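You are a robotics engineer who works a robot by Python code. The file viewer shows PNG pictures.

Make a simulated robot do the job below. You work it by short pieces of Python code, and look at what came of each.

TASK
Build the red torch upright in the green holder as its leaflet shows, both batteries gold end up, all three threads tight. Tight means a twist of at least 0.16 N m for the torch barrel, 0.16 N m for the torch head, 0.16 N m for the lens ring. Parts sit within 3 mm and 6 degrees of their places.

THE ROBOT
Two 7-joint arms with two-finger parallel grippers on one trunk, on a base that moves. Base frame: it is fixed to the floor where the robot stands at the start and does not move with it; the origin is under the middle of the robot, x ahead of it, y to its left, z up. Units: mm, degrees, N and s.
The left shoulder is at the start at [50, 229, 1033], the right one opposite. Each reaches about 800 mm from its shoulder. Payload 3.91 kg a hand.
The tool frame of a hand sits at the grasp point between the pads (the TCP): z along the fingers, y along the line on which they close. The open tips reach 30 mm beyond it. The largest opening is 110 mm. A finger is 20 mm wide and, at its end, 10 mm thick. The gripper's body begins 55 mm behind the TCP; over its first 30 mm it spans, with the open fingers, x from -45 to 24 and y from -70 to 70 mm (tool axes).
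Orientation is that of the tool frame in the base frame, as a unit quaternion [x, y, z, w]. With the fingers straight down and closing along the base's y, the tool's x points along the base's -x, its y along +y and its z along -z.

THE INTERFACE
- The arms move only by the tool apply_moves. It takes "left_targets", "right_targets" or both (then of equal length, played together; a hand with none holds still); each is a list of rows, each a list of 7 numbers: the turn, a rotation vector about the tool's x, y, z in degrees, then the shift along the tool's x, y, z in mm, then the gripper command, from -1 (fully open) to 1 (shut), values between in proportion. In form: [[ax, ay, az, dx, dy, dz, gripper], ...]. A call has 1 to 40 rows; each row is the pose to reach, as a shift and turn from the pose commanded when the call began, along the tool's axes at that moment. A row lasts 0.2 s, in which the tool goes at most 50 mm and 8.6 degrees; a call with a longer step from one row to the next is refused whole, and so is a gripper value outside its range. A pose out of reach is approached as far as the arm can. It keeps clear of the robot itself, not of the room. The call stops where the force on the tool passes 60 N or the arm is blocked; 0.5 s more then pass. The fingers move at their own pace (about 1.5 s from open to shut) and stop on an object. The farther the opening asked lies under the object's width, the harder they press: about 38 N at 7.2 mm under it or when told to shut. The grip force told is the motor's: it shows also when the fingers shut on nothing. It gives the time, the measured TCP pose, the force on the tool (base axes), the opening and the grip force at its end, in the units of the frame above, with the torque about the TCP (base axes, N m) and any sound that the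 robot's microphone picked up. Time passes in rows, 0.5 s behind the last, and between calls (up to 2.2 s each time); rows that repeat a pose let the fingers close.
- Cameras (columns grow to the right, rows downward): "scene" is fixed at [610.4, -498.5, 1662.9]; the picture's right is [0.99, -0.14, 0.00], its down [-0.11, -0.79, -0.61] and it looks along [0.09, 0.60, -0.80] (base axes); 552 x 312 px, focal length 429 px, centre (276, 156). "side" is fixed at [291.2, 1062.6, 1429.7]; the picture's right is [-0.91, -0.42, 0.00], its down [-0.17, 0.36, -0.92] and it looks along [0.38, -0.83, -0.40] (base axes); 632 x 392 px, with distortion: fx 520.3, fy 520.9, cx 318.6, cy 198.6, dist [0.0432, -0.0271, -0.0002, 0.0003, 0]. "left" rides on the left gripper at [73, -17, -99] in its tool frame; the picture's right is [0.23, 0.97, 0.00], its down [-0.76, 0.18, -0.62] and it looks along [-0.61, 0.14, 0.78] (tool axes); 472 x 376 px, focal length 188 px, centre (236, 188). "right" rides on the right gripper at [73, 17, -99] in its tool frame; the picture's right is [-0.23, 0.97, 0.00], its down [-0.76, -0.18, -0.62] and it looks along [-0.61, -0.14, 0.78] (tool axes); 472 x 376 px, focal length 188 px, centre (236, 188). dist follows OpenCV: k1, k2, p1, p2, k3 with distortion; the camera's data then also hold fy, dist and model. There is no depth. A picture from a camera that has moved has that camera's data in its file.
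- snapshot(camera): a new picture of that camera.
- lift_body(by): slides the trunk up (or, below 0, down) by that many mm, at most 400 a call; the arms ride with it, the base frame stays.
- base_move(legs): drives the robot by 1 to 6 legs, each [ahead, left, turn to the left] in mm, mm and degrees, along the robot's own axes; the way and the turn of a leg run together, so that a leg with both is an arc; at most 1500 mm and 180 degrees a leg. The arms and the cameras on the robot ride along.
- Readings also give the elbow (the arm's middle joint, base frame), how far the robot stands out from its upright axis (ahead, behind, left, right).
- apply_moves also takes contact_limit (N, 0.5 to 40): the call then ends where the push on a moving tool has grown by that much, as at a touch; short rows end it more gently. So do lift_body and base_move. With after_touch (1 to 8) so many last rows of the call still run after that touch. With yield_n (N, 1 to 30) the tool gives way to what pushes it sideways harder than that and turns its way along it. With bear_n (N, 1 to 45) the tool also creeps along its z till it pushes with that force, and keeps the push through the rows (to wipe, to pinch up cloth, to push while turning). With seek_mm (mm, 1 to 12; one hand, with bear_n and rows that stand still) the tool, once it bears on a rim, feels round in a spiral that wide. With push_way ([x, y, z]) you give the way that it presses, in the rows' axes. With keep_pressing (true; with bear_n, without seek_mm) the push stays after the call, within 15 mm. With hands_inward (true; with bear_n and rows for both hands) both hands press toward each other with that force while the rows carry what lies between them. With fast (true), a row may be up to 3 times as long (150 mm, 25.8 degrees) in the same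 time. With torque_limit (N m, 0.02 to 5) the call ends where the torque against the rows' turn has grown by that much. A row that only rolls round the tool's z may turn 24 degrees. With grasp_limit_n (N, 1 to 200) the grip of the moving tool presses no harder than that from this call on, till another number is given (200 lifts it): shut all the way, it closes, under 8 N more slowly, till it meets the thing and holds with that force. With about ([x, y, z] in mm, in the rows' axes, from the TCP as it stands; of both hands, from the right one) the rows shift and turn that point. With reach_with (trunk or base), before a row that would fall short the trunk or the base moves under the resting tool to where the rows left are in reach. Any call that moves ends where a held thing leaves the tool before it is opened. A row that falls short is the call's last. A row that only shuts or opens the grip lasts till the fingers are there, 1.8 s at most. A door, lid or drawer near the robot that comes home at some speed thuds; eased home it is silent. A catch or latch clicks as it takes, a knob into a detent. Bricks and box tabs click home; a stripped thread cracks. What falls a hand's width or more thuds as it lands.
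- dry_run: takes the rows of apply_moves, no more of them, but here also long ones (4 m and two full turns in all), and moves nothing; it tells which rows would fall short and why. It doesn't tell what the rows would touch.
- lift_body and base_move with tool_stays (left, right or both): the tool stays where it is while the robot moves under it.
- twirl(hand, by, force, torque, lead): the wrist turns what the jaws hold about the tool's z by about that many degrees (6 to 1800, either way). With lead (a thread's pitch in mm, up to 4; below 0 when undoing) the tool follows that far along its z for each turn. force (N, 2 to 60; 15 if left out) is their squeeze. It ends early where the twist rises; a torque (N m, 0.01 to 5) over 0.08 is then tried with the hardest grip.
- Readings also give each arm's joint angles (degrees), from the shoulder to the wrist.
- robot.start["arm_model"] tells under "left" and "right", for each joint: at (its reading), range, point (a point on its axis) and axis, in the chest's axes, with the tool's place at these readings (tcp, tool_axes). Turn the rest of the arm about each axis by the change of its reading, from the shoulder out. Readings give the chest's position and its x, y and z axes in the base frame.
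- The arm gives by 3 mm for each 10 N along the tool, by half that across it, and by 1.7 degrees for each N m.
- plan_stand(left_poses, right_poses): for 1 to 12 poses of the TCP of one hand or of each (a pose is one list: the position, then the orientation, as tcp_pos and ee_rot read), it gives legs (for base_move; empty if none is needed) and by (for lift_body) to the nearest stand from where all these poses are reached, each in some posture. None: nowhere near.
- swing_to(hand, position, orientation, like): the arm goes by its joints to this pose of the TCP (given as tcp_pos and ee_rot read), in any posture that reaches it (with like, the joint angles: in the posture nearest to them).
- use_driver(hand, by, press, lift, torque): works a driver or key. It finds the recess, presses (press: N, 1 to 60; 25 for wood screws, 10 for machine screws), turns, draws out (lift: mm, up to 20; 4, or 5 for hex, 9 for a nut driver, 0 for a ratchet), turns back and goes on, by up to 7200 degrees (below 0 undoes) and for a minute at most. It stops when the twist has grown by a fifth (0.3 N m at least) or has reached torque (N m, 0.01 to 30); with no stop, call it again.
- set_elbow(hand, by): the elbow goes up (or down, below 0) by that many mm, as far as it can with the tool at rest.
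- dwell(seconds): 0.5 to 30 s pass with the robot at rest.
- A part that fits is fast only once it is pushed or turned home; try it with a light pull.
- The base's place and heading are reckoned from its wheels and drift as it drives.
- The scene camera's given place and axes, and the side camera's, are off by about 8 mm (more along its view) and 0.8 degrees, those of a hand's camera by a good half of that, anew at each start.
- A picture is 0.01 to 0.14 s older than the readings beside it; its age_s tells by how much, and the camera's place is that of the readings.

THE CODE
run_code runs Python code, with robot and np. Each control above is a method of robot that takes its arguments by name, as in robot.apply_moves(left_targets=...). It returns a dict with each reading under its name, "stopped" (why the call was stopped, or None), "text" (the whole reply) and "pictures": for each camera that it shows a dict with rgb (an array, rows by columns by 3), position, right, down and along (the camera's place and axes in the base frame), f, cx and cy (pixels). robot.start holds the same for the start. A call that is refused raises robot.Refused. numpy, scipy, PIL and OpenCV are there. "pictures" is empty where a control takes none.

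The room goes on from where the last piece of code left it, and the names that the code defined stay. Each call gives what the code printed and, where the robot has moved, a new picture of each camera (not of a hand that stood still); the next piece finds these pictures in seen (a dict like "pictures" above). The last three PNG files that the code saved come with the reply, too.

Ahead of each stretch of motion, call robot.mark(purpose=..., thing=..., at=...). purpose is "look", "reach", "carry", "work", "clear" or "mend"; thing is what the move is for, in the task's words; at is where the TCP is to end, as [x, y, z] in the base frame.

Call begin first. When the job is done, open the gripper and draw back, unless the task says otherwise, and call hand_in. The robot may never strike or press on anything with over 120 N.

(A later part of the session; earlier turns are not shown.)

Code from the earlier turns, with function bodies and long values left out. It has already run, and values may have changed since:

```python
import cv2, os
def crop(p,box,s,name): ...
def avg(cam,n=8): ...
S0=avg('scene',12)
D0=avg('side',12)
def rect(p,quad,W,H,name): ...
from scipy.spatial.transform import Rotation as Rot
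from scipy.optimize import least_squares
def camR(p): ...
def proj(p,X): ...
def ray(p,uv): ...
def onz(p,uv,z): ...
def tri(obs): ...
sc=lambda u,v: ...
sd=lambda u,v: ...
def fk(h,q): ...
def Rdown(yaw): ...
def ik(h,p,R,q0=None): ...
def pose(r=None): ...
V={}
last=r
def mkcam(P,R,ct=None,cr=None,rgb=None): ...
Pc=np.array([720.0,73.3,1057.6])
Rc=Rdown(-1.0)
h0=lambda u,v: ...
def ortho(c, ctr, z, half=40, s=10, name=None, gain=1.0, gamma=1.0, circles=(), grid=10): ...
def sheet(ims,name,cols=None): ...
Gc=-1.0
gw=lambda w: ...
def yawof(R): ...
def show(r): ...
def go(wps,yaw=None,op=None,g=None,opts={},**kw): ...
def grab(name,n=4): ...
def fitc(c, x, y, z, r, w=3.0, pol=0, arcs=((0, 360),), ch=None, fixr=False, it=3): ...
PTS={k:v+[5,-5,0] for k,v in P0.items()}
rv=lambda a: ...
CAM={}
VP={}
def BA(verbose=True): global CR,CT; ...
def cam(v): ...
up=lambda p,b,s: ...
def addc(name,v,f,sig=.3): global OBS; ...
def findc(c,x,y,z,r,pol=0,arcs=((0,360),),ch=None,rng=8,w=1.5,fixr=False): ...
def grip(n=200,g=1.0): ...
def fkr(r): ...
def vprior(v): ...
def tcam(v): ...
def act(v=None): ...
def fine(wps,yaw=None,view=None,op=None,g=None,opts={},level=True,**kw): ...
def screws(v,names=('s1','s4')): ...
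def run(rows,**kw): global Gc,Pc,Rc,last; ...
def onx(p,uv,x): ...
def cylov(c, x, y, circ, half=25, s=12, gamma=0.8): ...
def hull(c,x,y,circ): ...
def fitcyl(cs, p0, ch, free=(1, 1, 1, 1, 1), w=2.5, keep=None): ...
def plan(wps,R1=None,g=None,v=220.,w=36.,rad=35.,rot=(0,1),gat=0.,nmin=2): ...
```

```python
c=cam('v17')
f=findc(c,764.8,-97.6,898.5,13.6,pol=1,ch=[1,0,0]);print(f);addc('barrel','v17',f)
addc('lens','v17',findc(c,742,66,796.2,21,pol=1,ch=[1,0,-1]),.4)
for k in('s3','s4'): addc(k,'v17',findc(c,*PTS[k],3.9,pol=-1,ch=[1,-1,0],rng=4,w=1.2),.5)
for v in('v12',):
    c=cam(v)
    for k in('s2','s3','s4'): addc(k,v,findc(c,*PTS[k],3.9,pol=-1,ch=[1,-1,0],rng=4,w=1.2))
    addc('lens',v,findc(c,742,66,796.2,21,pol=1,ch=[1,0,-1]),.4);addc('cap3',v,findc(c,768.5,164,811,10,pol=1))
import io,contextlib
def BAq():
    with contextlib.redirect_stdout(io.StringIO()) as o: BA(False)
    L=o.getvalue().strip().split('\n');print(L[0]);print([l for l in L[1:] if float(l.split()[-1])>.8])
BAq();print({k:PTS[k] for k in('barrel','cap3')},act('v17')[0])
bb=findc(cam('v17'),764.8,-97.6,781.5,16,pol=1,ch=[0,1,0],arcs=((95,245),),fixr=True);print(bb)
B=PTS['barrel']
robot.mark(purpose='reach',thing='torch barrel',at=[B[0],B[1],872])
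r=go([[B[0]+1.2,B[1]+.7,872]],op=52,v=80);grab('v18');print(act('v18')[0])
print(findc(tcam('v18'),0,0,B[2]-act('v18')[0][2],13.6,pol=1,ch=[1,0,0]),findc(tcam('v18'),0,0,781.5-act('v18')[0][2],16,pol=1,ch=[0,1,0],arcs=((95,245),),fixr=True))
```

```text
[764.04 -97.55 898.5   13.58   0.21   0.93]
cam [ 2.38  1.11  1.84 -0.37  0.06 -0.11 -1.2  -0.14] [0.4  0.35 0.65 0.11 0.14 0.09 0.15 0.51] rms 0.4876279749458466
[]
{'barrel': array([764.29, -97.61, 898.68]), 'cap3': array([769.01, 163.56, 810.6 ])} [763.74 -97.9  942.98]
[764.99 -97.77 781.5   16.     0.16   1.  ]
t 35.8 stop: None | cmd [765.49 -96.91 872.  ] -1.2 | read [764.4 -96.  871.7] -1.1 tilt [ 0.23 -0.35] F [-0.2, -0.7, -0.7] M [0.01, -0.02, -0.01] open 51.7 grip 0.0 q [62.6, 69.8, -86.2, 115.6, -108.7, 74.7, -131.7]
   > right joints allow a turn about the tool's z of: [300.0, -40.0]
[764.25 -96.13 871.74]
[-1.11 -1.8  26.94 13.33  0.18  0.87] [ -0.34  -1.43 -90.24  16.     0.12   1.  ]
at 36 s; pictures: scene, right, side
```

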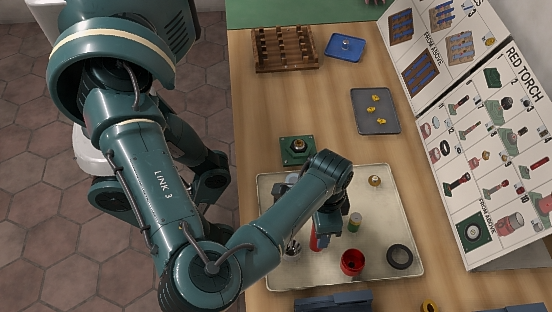

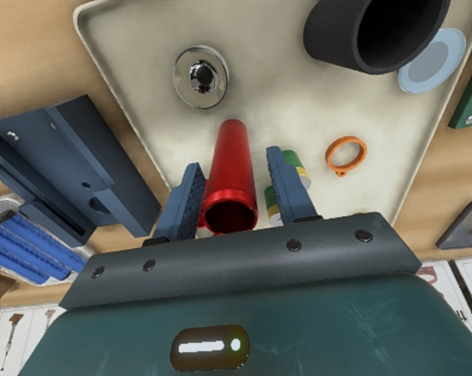

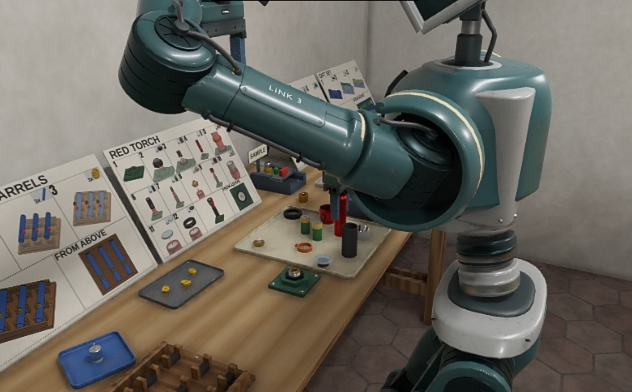

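```python
run([[0,0,0,0,-1.2,0,1.0],[0,0,0,0,-1.2,0,1.0]],grasp_limit_n=25)
if last['right_opening']>33: grip(25)
grab('v19')
def barrel_in_hand(v): print('top',findc(tcam(v),0,0,25.8,13.55,pol=1,ch=[1,0,0]),'foot',findc(tcam(v),0,0,-90.2,16,pol=-1,ch=[1,-1,0],arcs=((95,245),),fixr=True,rng=3))
barrel_in_hand('v19')
robot.mark(purpose='carry',thing='torch barrel',at=[769,163.7,900])
go([[Pc[0],Pc[1],925],[770.2,163.9,925],[770.2,163.9,908]],rad=25,v=200);grab('v20');print(act('v20')[0]);screws('v20');barrel_in_hand('v20')
D1=avg('side',3)
sheet([up(V['v20'],(166,70,306,250),5),up(D1,(260,200,330,300),9)],'a.png')
```

```text
t 36.6 stop: None | cmd [765.47 -98.11 872.01] -1.2 | read [763.7 -97.3 872.9] -1.0 tilt [ 0.23 -0.35] F [0.2, -0.1, 0.7] M [0.02, 0.01, 0.01] open 31.8 grip 2.6 q [62.6, 70.1, -86.1, 115.6, -108.6, 74.6, -132.0]
   > right joints allow a turn about the tool's z of: [300.0, -40.0]
top [ 1.11 -0.47 25.8  13.6   0.12  0.82] foot [  0.32   0.27 -90.2   16.     0.16   1.  ]
t 39.3 stop: None | cmd [770.2 163.9 908. ] -1.2 | read [769.9 161.7 907.5] -1.0 tilt [ 0.23 -0.35] F [-0.9, 0.1, -1.0] M [-0.03, 0.01, -0.02] open 31.4 grip 22.2 q [69.1, 26.5, -87.5, 110.6, -110.1, 90.4, -96.1]
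   > right joints allow a turn about the tool's z of: [280.0, -80.0]
[769.73 161.86 906.85]
s1 [-0.08 -0.62] [3.86 0.16 1.  ]
s4 [ 0.29 -0.82] [4.43 0.26 1.  ]
top [ 1.21 -0.45 25.8  13.56  0.12  0.83] foot [  0.34  -0.45 -90.2   16.     0.22   1.  ]
at 39 s; pictures: scene, right, side, a.png
```

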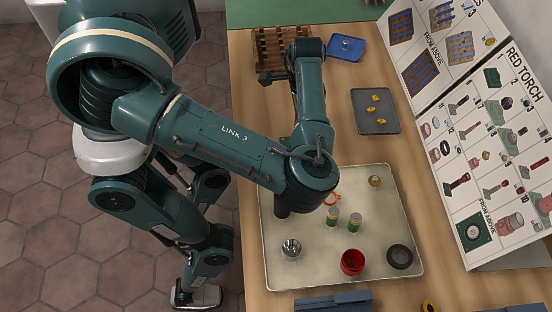

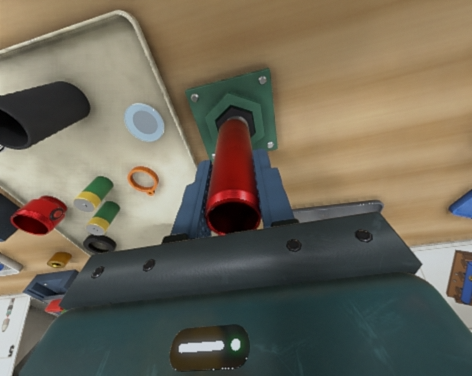

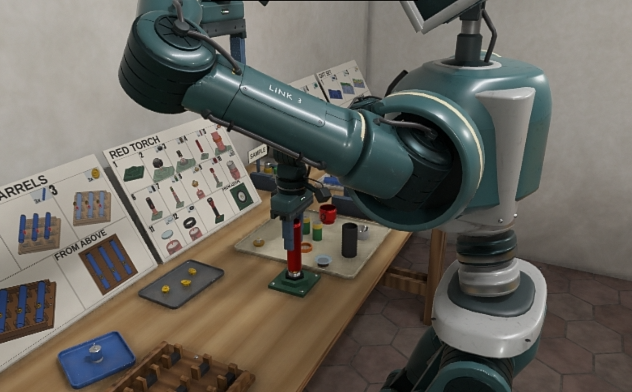

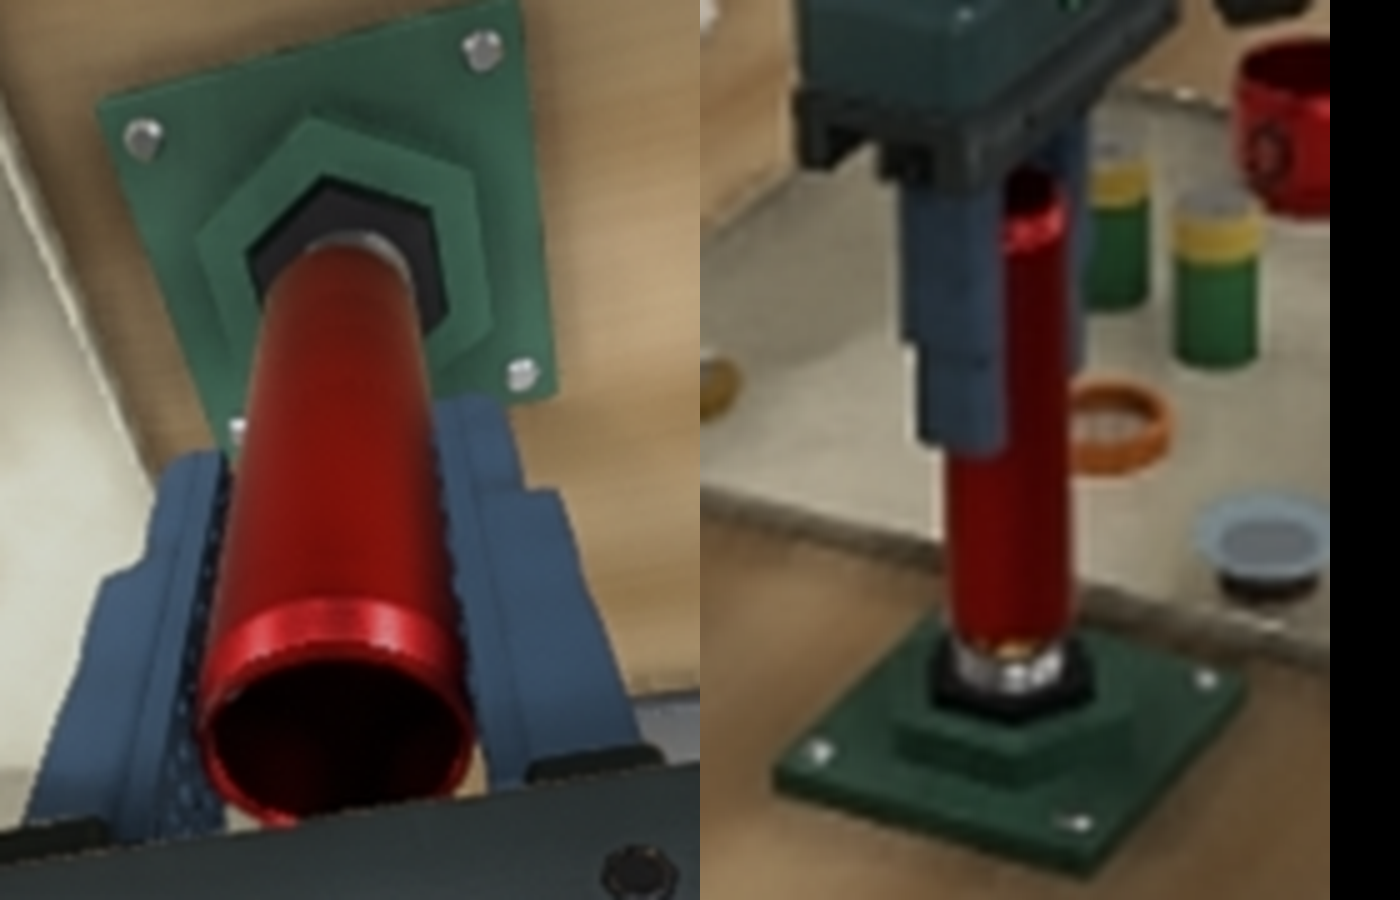

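```python
def locate(v,names=('s1','s2','s4'),lens=True):
    P,R=vprior(v);c=mkcam(P,R,rgb=V[v]['rgb']);X=[];U=[]
    for k in names: X.append(PTS[k]);U.append(proj(c,findc(c,*PTS[k],3.9,pol=-1,ch=[1,-1,0],rng=3,w=1.2,fixr=True)[:3])[0])
    if lens: X.append(PTS['lens']);U.append(proj(c,findc(c,*PTS['lens'],21,pol=1,ch=[1,0,-1],rng=4)[:3])[0])
    s=least_squares(lambda d:np.r_[d[:3]/.5,d[3:]/.06,((proj(mkcam(P+d[:3],rv(d[3:])@R),X)-U)/.25).ravel()],np.zeros(6),loss='soft_l1')
    VP[v]=(P+s.x[:3],rv(s.x[3:])@R);CAM[v]=mkcam(*VP[v],rgb=V[v]['rgb'])
    print(v,'hand at',VP[v][0],'E',VP[v][0]-V[v]['Pc'],'tilt',np.degrees(VP[v][1][:2,2]),'res px',(abs(s.fun[6:]).max()*.25).round(2));return VP[v]
locate('v20')
def levelR(yaw=None):
    R=act()[1];return Rdown(yawof(R) if yaw is None else yaw)@R.T@Rc
run(plan([[769.8,164.3,903.5]],levelR(),v=20));grab('v21');P,R=locate('v21')
print('foot',P+R@Rdown(0).T@[.34,-.45,-90.2],'cap',PTS['cap3'])
```

```text
v20 hand at [769.67 162.51 906.84] E [-0.53 -1.39 -1.16] tilt [ 0.2  -0.32] res px 0.54
t 40.0 stop: None | cmd [769.8 164.3 903.5] -1.2 | read [769.2 166.3 903.7] -1.0 tilt [ 0.23 -0.23] F [-0.2, 0.2, -0.3] M [0.02, -0.01, 0.0] open 31.4 grip 22.3 q [68.7, 26.1, -87.8, 110.2, -110.6, 90.0, -96.0]
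   > right joints allow a turn about the tool's z of: [280.0, -80.0]
v21 hand at [769.02 164.77 903.11] E [-0.78  0.47 -0.39] tilt [ 0.19 -0.26] res px 0.16
foot [769.65 163.9  812.91] cap [769.01 163.56 810.6 ]
at 40 s; pictures: scene, right, side
```

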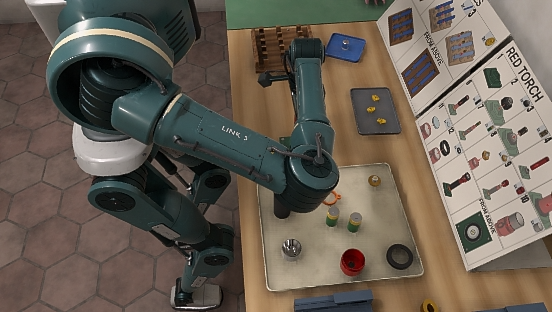

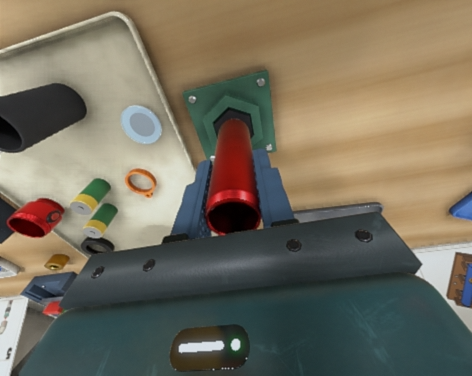

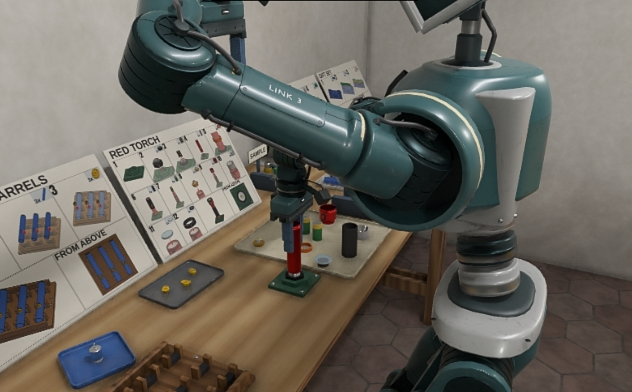

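```python
r=go([Pc+[-.5,-.3,-1],Pc+[-.5,-.3,-12]],v=8,rad=.5,opts=dict(contact_limit=4));grab('v22');P,R=locate('v22')
print('foot',P+R@Rdown(0).T@[.34,-.45,-90.2],'cap',PTS['cap3']);barrel_in_hand('v22')
D1=avg('side',3)
sheet([up(V['v22'],(166,70,306,250),5),up(D1,(260,200,330,300),9)],'a.png')
```

```text
t 42.0 stop: stopped in row 7 (right hand): the force on the tool changed by as much as was asked; the commanded pose now lies on the row's line, as far along as the tool got | cmd [769.3  164.   898.33] -1.2 | read [768.7 165.1 898.8] -1.0 tilt [ 0.23 -0.23] F [-0.2, 0.4, 0.8] M [0.02, 0.02, 0.02] open 31.4 grip 22.0 q [68.3, 26.2, -88.2, 110.2, -111.1, 89.5, -96.1]
   > right joints allow a turn about the tool's z of: [280.0, -80.0]
   > stopped in row 7 (right hand): the force on the tool changed by as much as was asked; the commanded pose now lies on the row's line, as far along as the tool got
v22 hand at [768.03 164.09 898.7 ] E [-1.27  0.09  0.37] tilt [ 0.22 -0.23] res px 0.26
foot [768.72 163.26 808.5 ] cap [769.01 163.56 810.6 ]
top [ 1.13 -0.47 25.8  13.6   0.16  0.86] foot [  0.13  -0.01 -90.2   16.     0.16   0.92]
at 42 s; pictures: scene, right, side, a.png
```

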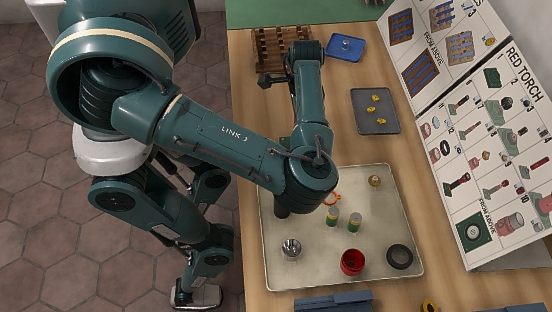

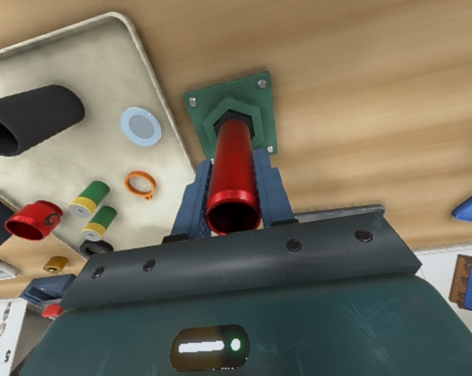

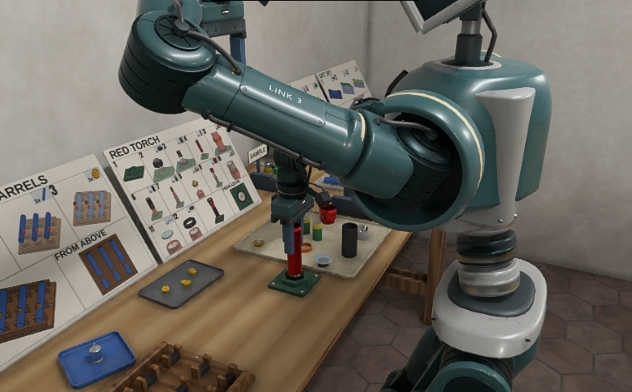

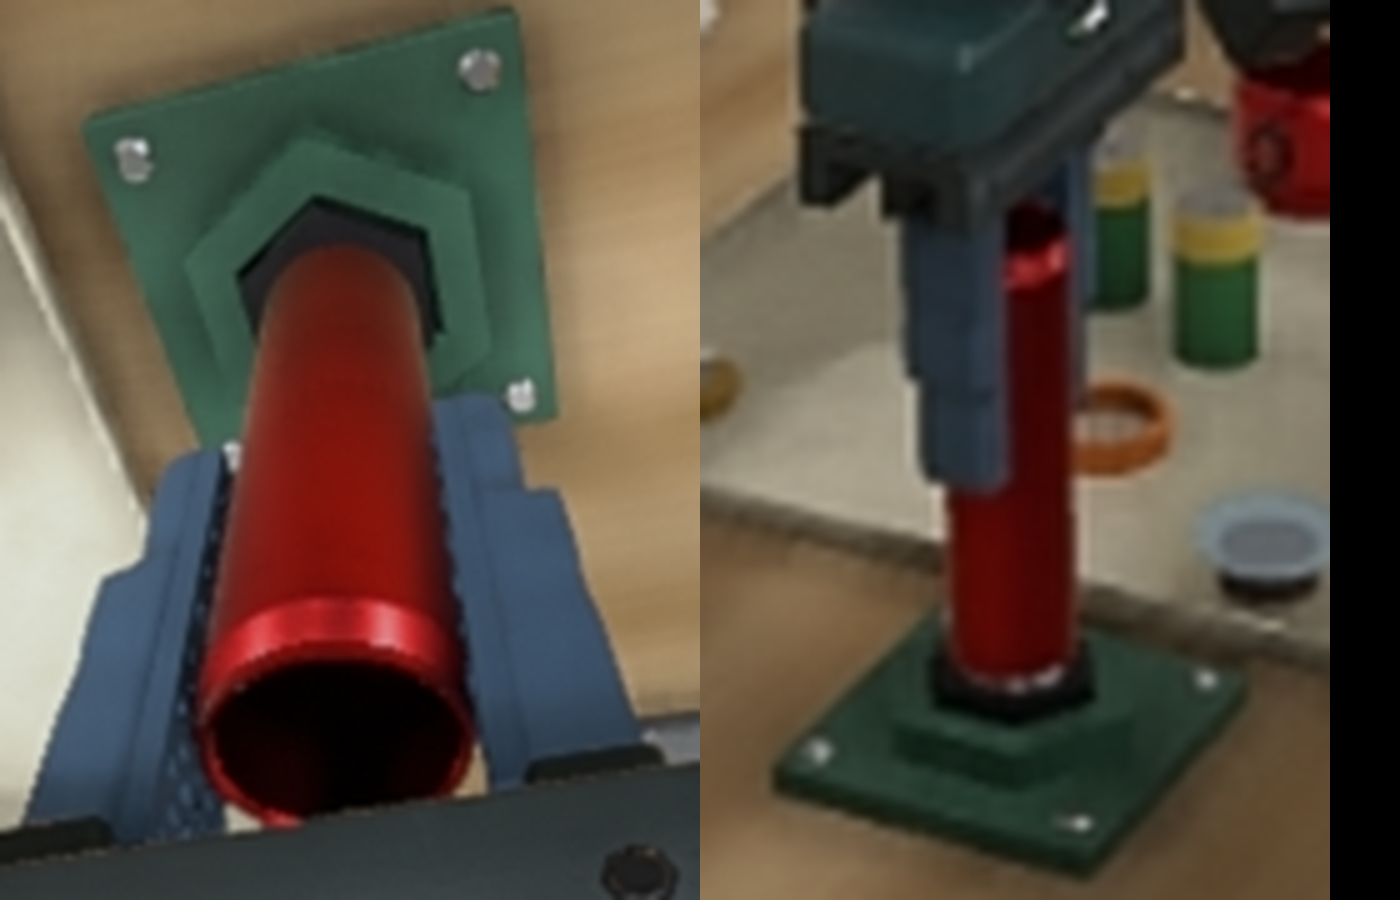

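```python
robot.mark(purpose='work',thing='torch barrel',at=[768.5,164,897])
def turn(a,step=20,**kw):
    n=int(np.ceil(abs(a)/step));return run([[0,0,a*(i+1)/n,0,0,0,Gc] for i in range(n)],**kw)
r=turn(240,bear_n=4,torque_limit=0.15);grab('v23');print(act('v23')[0]);barrel_in_hand('v23')
D1=avg('side',3)
sheet([up(V['v23'],(166,70,306,250),5),up(D1,(260,200,330,300),9)],'a.png')
```

```text
t 44.9 stop: None | cmd [769.3  164.   896.49] 118.8 | read [768.3 164.5 896.8] 118.6 tilt [-0.18  0.37] F [-1.0, 3.2, 2.7] M [0.2, 0.01, 0.01] open 31.4 grip 21.8 q [39.1, 17.6, -55.7, 110.2, -133.9, 113.7, 128.0]
   > right joints allow a turn about the tool's z of: [40.0, -320.0]
[767.49 164.53 897.39]
top [ 1.32 -0.56 25.8  13.72  0.13  0.79] foot [  0.56  -0.01 -90.2   16.     0.29   0.87]
at 45 s; pictures: scene, right, side, a.png
```

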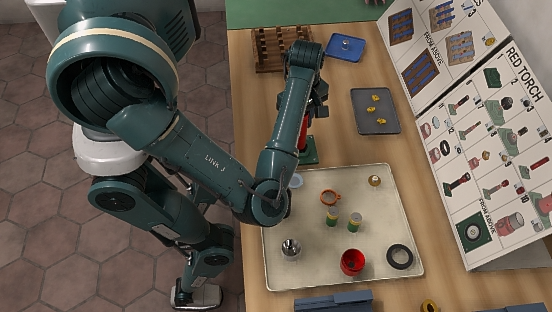

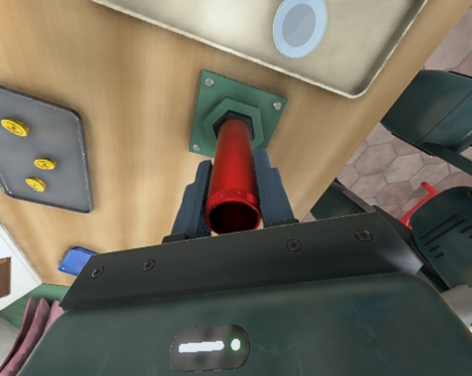

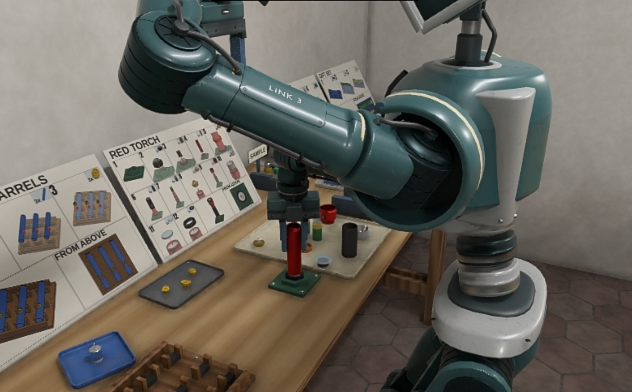

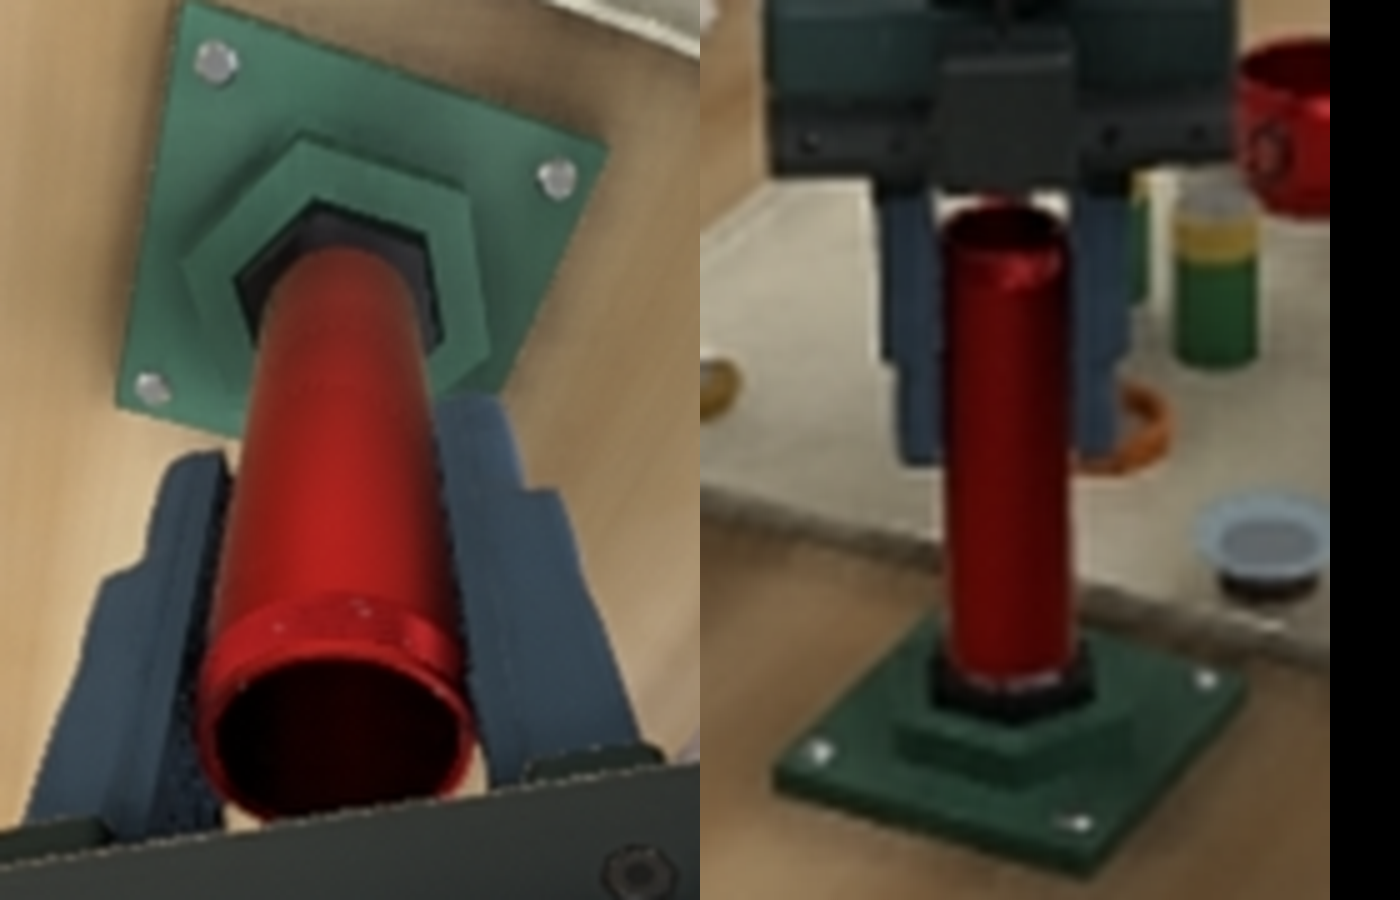

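```python
for v,ks in(('v22',('s1','s2','s4')),('v23',('s2','s3','s4'))):
    c=cam(v)
    for k in ks: addc(k,v,findc(c,*PTS[k],3.9,pol=-1,ch=[1,-1,0],rng=4,w=1.2))
addc('lens','v22',findc(cam('v22'),742,66,796.2,21,pol=1,ch=[1,0,-1]),.4)
BAq();print(VP['v22'][0],VP['v23'][0],PTS['cap3'],last['right_elbow'])
r=robot.twirl(hand='right',by=1300,force=20,torque=0.25,lead=2.0);last=r;print(r['text'])
```

```text
cam [ 2.46  1.18  1.2  -0.37  0.2  -0.1  -1.14 -0.13] [0.4  0.35 0.62 0.11 0.14 0.09 0.15 0.5 ] rms 0.5312689943442135
[]
[768.03 164.25 898.74] [768.14 163.78 897.19] [768.34 163.77 811.46] [644.2, -89.2, 980.6]
time_s: 86.0
left_tcp_pos: [787.9, 374.6, 1288.2]
left_ee_rot: [0.008, 1.0, 0.0, 0.001]
left_force: [0.2, -1.0, 0.3]
left_mean force: [-0.3, 0.03, -0.07]
left_moment: [0.0, -0.02, 0.02]
left_opening: 110.1
left_finger_force: 0.0
left_joint angles: [121.0, 37.0, -79.0, 95.9, -59.8, 115.0, -111.7]
left_elbow: [675.9, 618.5, 1343.1]
right_tcp_pos: [767.0, 163.6, 893.0]
right_ee_rot: [0.875, 0.484, -0.002, 0.002]
right_force: [0.4, 0.0, 0.6]
right_mean force: [0.04, -0.21, 0.07]
right_moment: [-0.01, 0.0, 0.0]
right_opening: 48.4
right_finger_force: 0.1
right_joint angles: [64.2, 26.0, -84.7, 109.8, -113.9, 92.1, 23.5]
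right_elbow: [704.9, -130.2, 1079.6]
trunk travel left (down, up): [-426.0, 77.0]
robot x, y, heading: [395.1, 221.4, -1.1]
stands out: [446.0, 295.0, 466.0, 403.0]
chest position: [401.5, 223.9, 1206.5]
chest axes: [[0.9999, -0.0168, 0.0], [0.0168, 0.9999, 0.0], [0.0, 0.0, 1.0]]
fingers rolled: 838.0
strokes: 7
stopped: the twist at the wrist rose to the torque asked for
at 86 s; pictures: scene, right, side
```

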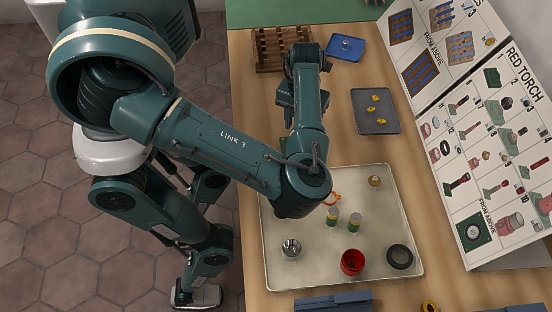

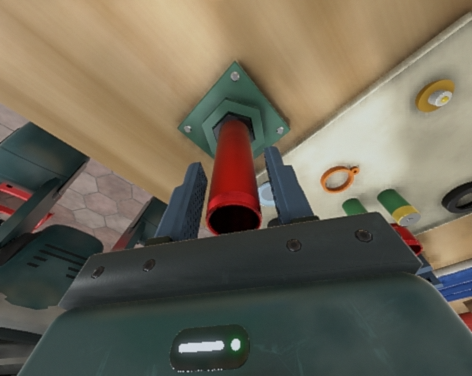

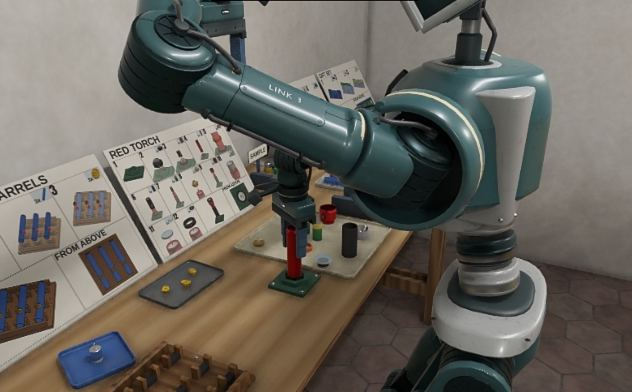

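```python
def resync(xy=None):
    global Pc,Rc,Gc
    P,R=act();Pc=np.r_[Pc[:2] if xy is None else xy,P[2]];Rc=Rdown(yawof(R));Gc=gw(last['right_opening'])
resync();grab('v24');c=cam('v24')
for k in('s1','s2','s3'): addc(k,'v24',findc(c,*PTS[k],3.9,pol=-1,ch=[1,-1,0],rng=4,w=1.2))
BAq();print(VP['v24'][0],yawof(Rc),PTS['cap3']);barrel_in_hand('v24');print(findc(cam('v24'),768.5,163.7,918.5,13.55,pol=1,ch=[1,0,0]))
D1=avg('side',6)
sheet([up(D1,(270,235,320,300),12),up(D0,(205,118,240,160),20)],'a.png')
def rect2(p,quad,box,s):
    M=cv2.getPerspectiveTransform(np.float32(quad)-.5,np.float32([[0,0],[1400,0],[1400,950],[0,950]]))
    M=np.array([[s,0,-s*box[0]],[0,s,-s*box[1]],[0,0,1]])@M
    return cv2.warpPerspective(p['rgb'],M,(int(s*(box[2]-box[0])),int(s*(box[3]-box[1]))),flags=cv2.INTER_CUBIC)
qd=[[95+55/7,105+320/7],[95+853/7,105+55/7],[95+1165/7,105+670/7],[95+478/7,105+1105/7]];qs=[[400+675/6,30+60/6],[618,218],[400+405/6,30+1445/6],[400+90/6,30+548/6]]
sheet([rect2(D0,qd,(1090,90,1380,380),2),rect2(S0,qs,(10,90,300,380),2),rect2(S0,qs,(260,90,550,380),2),rect2(S0,qs,(70,500,215,645),4),rect2(S0,qs,(340,500,485,645),4),rect2(S0,qs,(675,790,820,935),4)],'b.png',3)
```

```text
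cam [ 2.53  1.11  0.97 -0.4   0.24 -0.11 -1.12 -0.12] [0.41 0.35 0.61 0.1  0.13 0.09 0.15 0.5 ] rms 0.5312388441539224
[]
[767.56 164.69 893.62] -122.1197812396199 [768.08 163.76 811.83]
top [ 4.11 -0.72 25.8  14.05  0.22  0.89] foot [  0.71   0.15 -90.2   16.     0.24   0.89]
[764.01 161.03 918.5   14.22   0.24   0.87]
at 86 s; pictures: a.png, b.png
```

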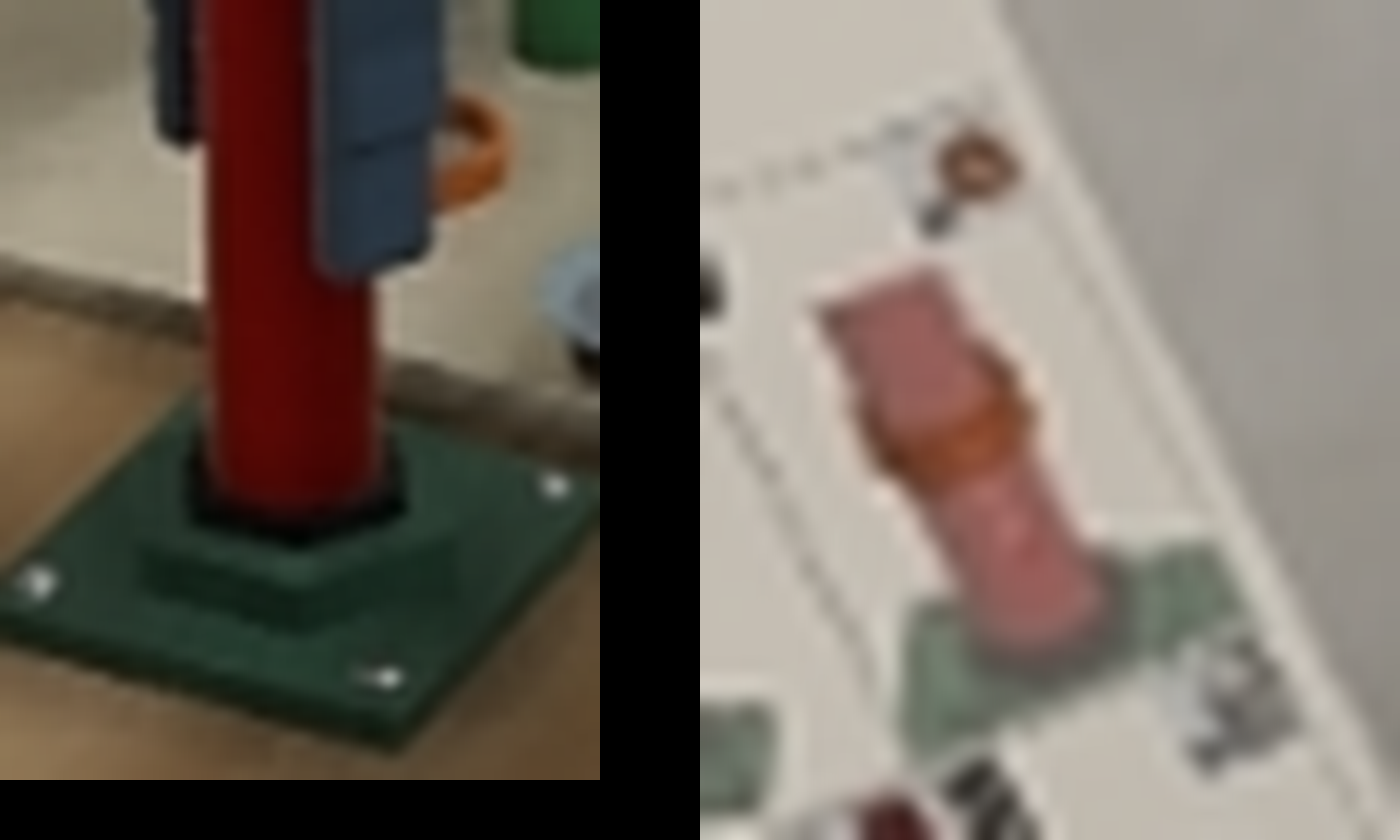

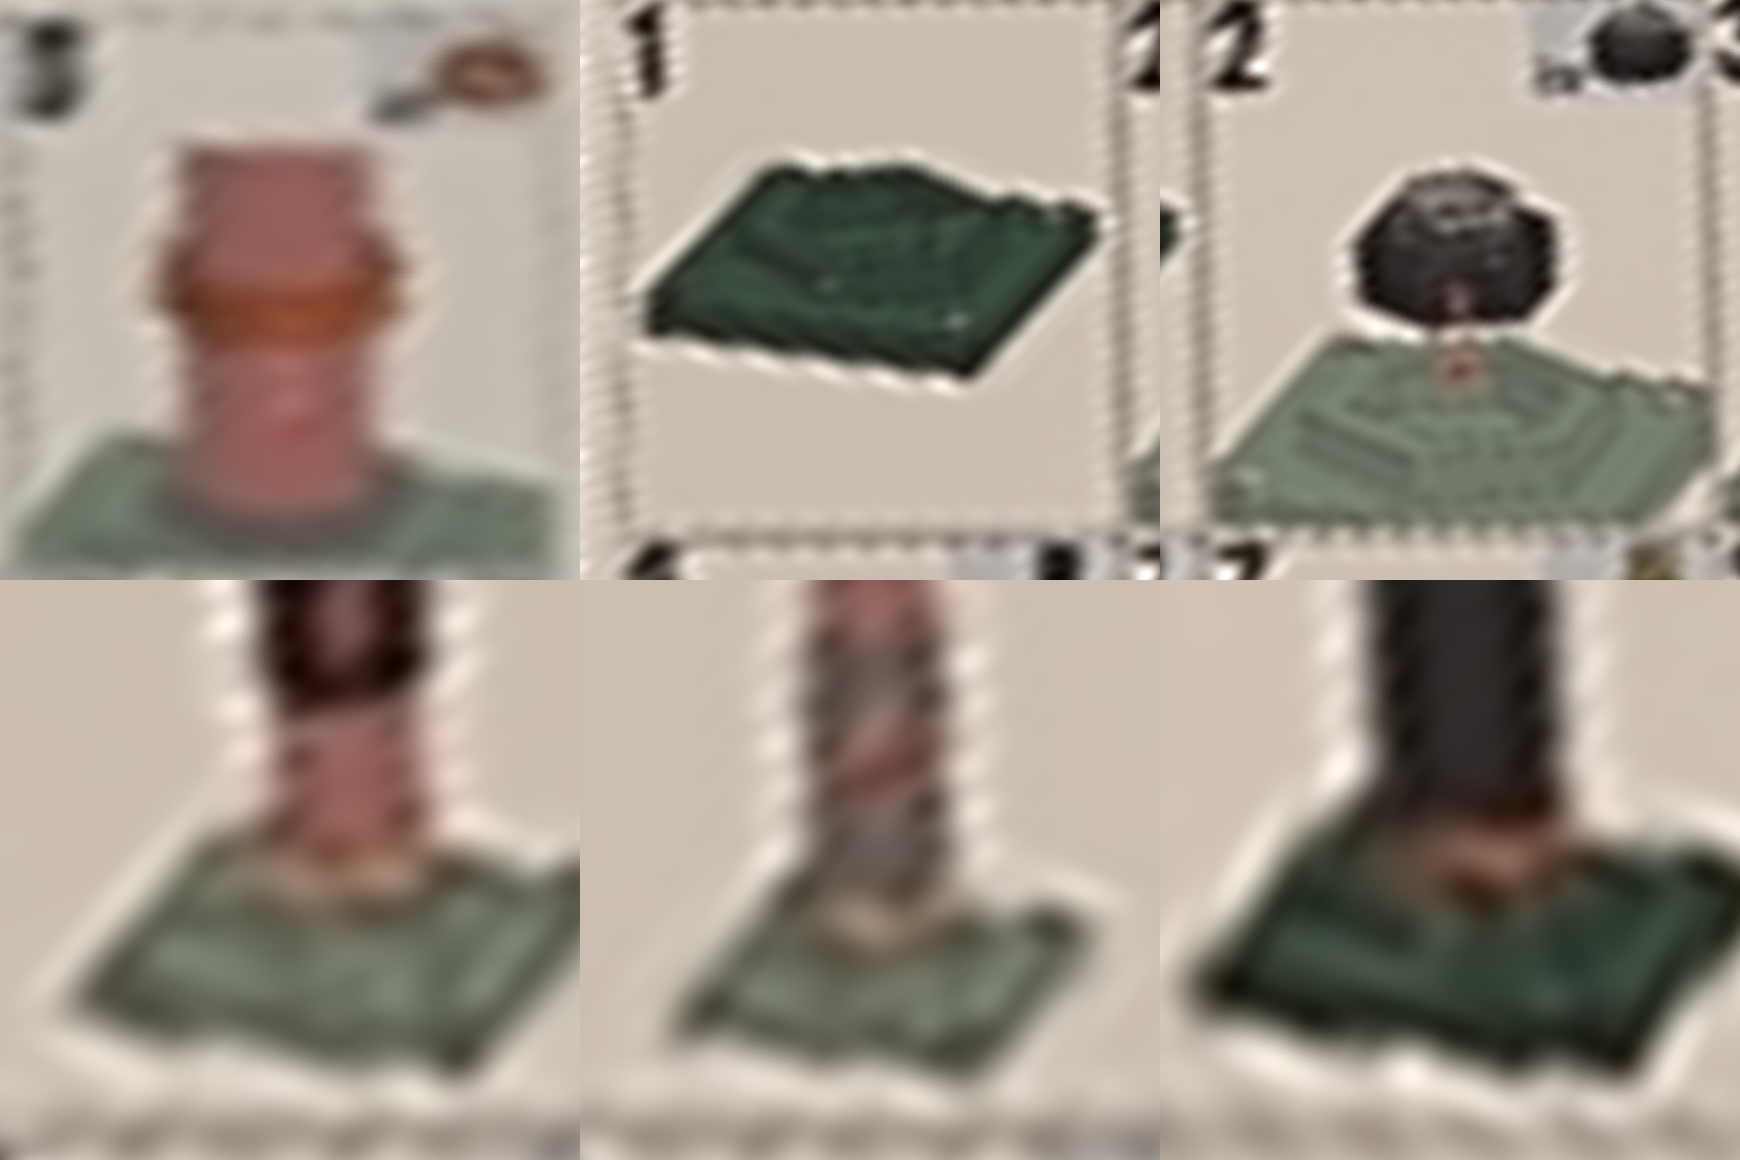

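```python
def byr(c,f,r):
    o=c['position'];return o+(f[:3]-o)*r/f[3]
ims=[]
for v in('v20','v22','v23','v24'):
    t=tcam(v);z=27 if v!='v24' else 29
    f=findc(t,0,0,z,13.5,pol=1,ch=[1,0,0]);g=findc(t,f[0],f[1],z,14.7,pol=-1,ch=[1,-1,0],arcs=((-50,35),),fixr=True,rng=3)
    print(v,f,byr(t,f,13.5),g,vprior(v)[0]);ims.append(ortho(t,(0,0),27,25,9,gamma=.6))
sheet(ims,'a.png',2)
for v in('v17','v18'):
    f=findc(cam(v),764.3,-97.6,898.5,13.5,pol=1,ch=[1,0,0]);print(v,f,byr(cam(v),f,13.5),findc(cam(v),764.8,-97.6,782.5,16,pol=1,ch=[0,1,0],arcs=((95,245),),fixr=True))
print({k:PTS[k] for k in('s1','s2','s3','s4','hex','lens','cap3','barrel','cap','oring')})
cD=dict(CAM['D'],rgb=D1['rgb'])
sheet([cylov(cD,768.2,163.8,[(803.8,16),(920.3,15)],36,14)],'b.png')
```

```text
v20 [ 0.24 -0.25 27.   13.43  0.12  0.84] [ 0.62 -0.34 26.64] [-1.22 -3.87 27.   14.7   0.3   0.73] [769.73 161.86 906.85]
v22 [ 0.16 -0.26 27.   13.48  0.17  0.86] [ 0.29 -0.29 26.88] [-1.33 -3.8  27.   14.7   0.39  0.86] [767.97 164.66 898.61]
v23 [ 0.36 -0.35 27.   13.59  0.13  0.79] [-0.15 -0.23 27.48] [-1.26  3.3  27.   14.7   0.38  0.77] [767.49 164.53 897.39]
v24 [ 0.76  0.16 29.   13.55  0.24  0.93] [ 0.45  0.23 29.28] [-2.59 -3.45 29.   14.7   0.48  0.64] [767.15 164.56 893.69]
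v17 [764.16 -97.49 898.5   13.64   0.21   0.93] [763.38 -97.28 899.96] [764.03 -97.3  782.5   16.     0.16   1.  ]
v18 [763.49 -97.97 898.5   13.51   0.17   0.88] [763.44 -97.95 898.55] [763.36 -97.86 782.5   16.     0.14   1.  ]
{'s1': array([732.4 , 201.09, 789.5 ]), 's2': array([804.63, 199.41, 788.44]), 's3': array([802.9 , 127.36, 788.72]), 's4': array([730.92, 128.95, 788.71]), 'hex': array([767.73, 163.97, 799.22]), 'lens': array([740.68,  66.65, 797.31]), 'cap3': array([768.08, 163.76, 811.83]), 'barrel': array([763.8 , -97.38, 899.27]), 'cap': array([926.19, -31.99, 805.43]), 'oring': array([814.51,  16.38, 790.37])}
at 86 s; pictures: a.png, b.png
```

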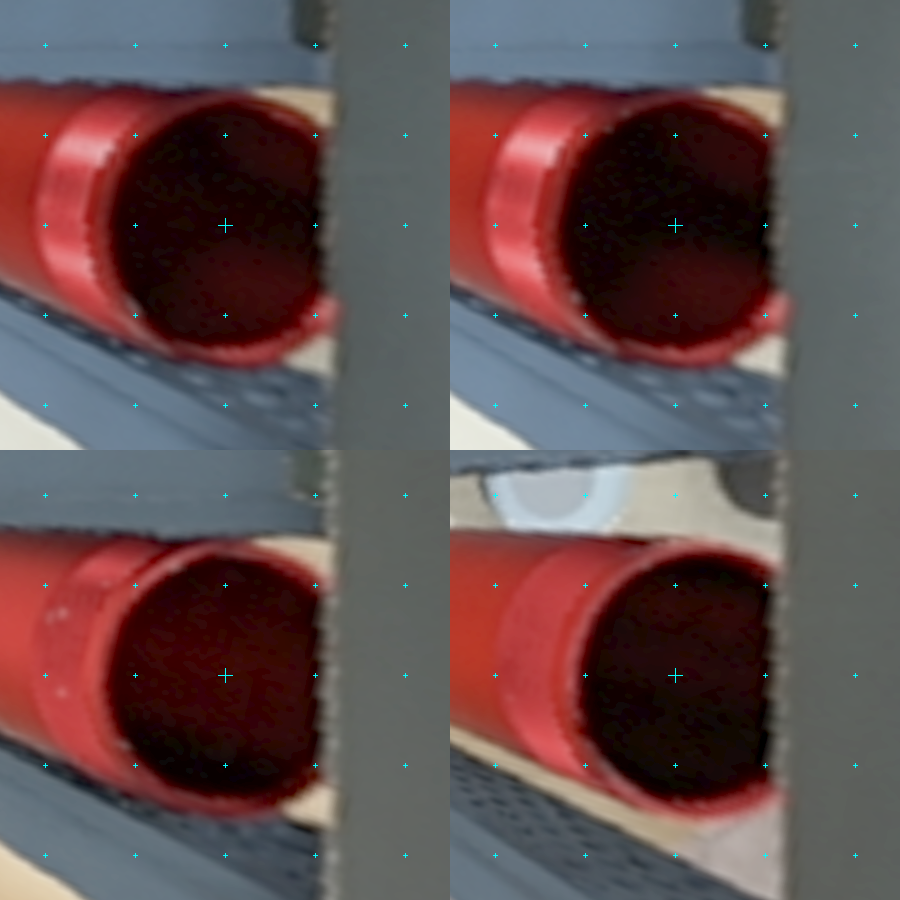

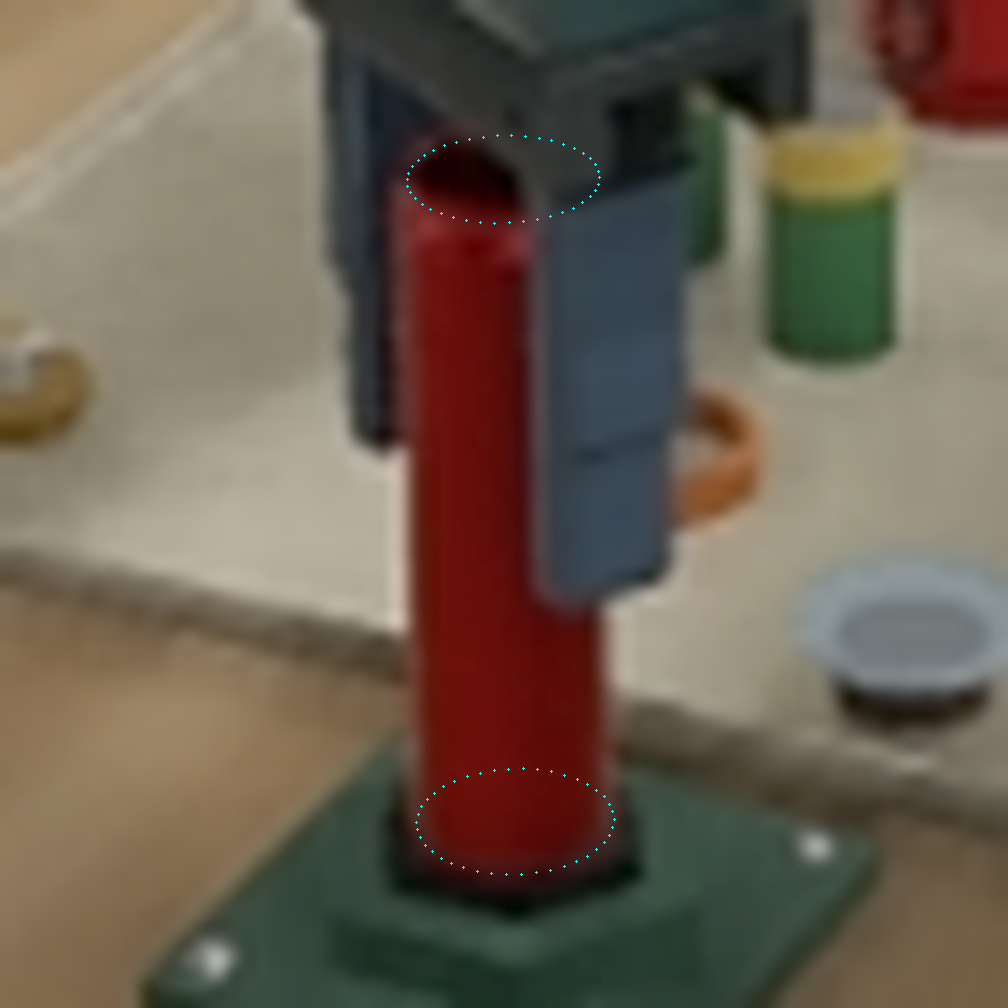

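```python
e=onz(cam('v1'),(893/3,73/3),789.5);print(e,np.degrees(np.arctan2(e[1]-16.3,e[0]-814.8)))
robot.mark(purpose='reach',thing='orange ring',at=[815,16.3,842])
rows=plan([[Pc[0],Pc[1],975],[810,60,975],[816,16.3,900],[816,16.3,840]],Rdown(-10),gw(54),rad=16,w=41,rot=(0,.9))
print(len(rows),robot.dry_run(right_targets=rows)['text'])
run(rows);grab('v25');print(act('v25')[0])
o=fitcyl([cam(v) for v in('v25','v17','v24','v6','v12')],[815,16.3,782,790,20],[0,0,1])
o1=fitcyl([cam('v25')],o,[0,0,1],free=(1,1,0,0,1))
ortho(cam('v25'),o1[:2],o1[3],40,10,'a.png');
```

```text
[838.46  13.82 789.5 ] -5.982118873707635
19 every row is in reach
t 90.1 stop: None | cmd [816.   16.3 840. ] -10.0 | read [813.9  16.1 838.8] -10.0 tilt [ 0.2  -0.36] F [-0.2, 0.4, 0.5] M [-0.01, 0.02, -0.02] open 53.9 grip 0.1 q [64.8, 46.5, -90.7, 103.7, -112.0, 76.3, -110.9]
   > right joints allow a turn about the tool's z of: [320.0, -60.0]
[814.83  16.31 838.86]
cyl [814.69  16.05 781.91 790.62  19.61] res 0.23 488
cyl [814.93  15.53 781.91 790.62  19.72] res 0.08 131
at 90 s; pictures: scene, right, side, a.png
```

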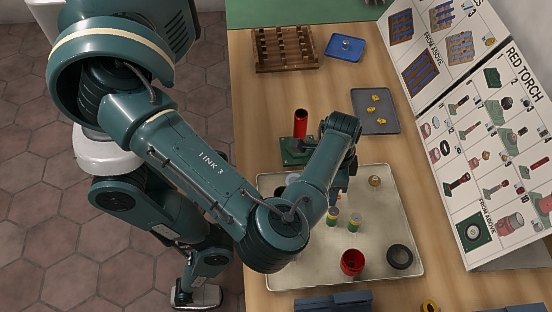

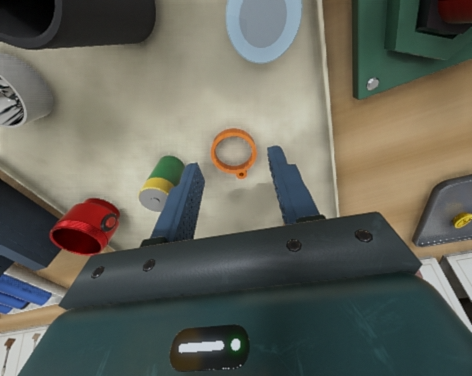

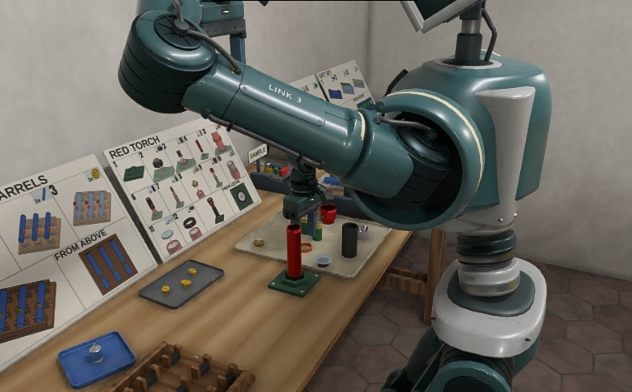

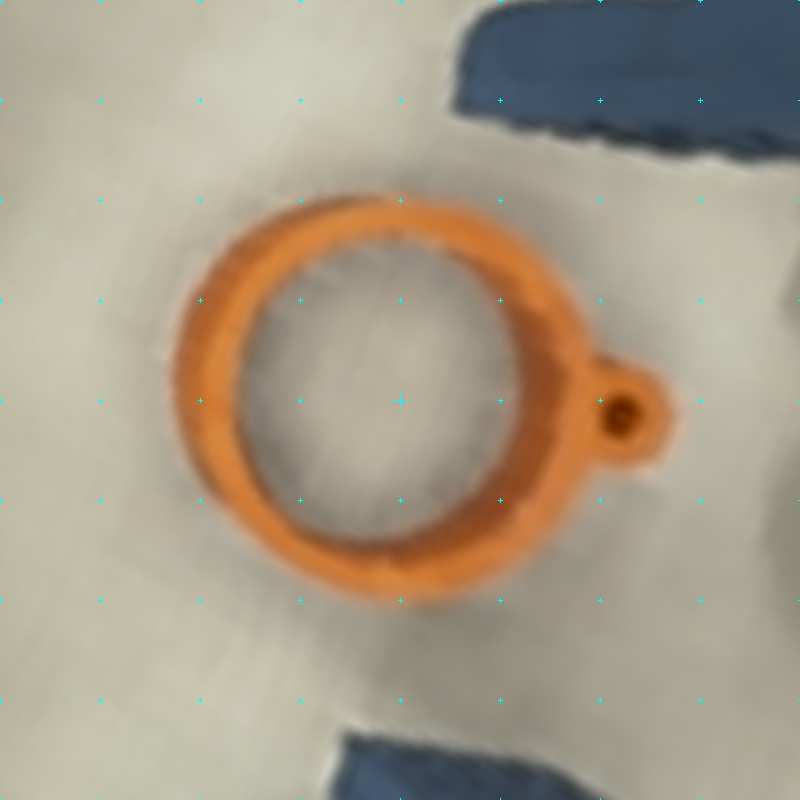

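```python
robot.mark(purpose='reach',thing='orange ring',at=[814.9,15.8,815])
r=go([[816,15.8,815.3]],op=50,v=25,opts=dict(contact_limit=3));grab('v26');P=act('v26')[0];print(P)
o2=fitcyl([tcam('v26')],[0,0,782-P[2],790.3-P[2],19.7],[0,0,1],free=(1,1,0,0,1))
if np.hypot(*o2[:2])<1.5 and P[2]<817:
    grip(15);grab('v27')
    crop(V['v27'],(176,100,296,220),7,'a.png')
```

```text
t 91.7 stop: None | cmd [816.   15.8 815.3] -10.0 | read [814.2  16.1 815.3] -10.0 tilt [ 0.08 -0.35] F [0.0, 0.2, -0.1] M [0.01, -0.03, 0.02] open 49.5 grip 0.0 q [62.6, 45.3, -91.7, 101.0, -113.9, 73.7, -111.4]
   > right joints allow a turn about the tool's z of: [320.0, -60.0]
[813.94  16.46 815.4 ]
cyl [  0.91   0.1  -33.4  -25.1   19.73] res 0.17 137
t 92.9 stop: None | cmd [816.   15.8 815.3] -10.0 | read [814.1  16.2 815.2] -10.0 tilt [ 0.08 -0.35] F [-0.4, -0.1, 1.7] M [0.0, -0.01, -0.01] open 38.9 grip 13.2 q [62.6, 45.3, -91.7, 101.0, -113.9, 73.7, -111.4]
   > right joints allow a turn about the tool's z of: [320.0, -60.0]
at 93 s; pictures: scene, right, side, a.png
```

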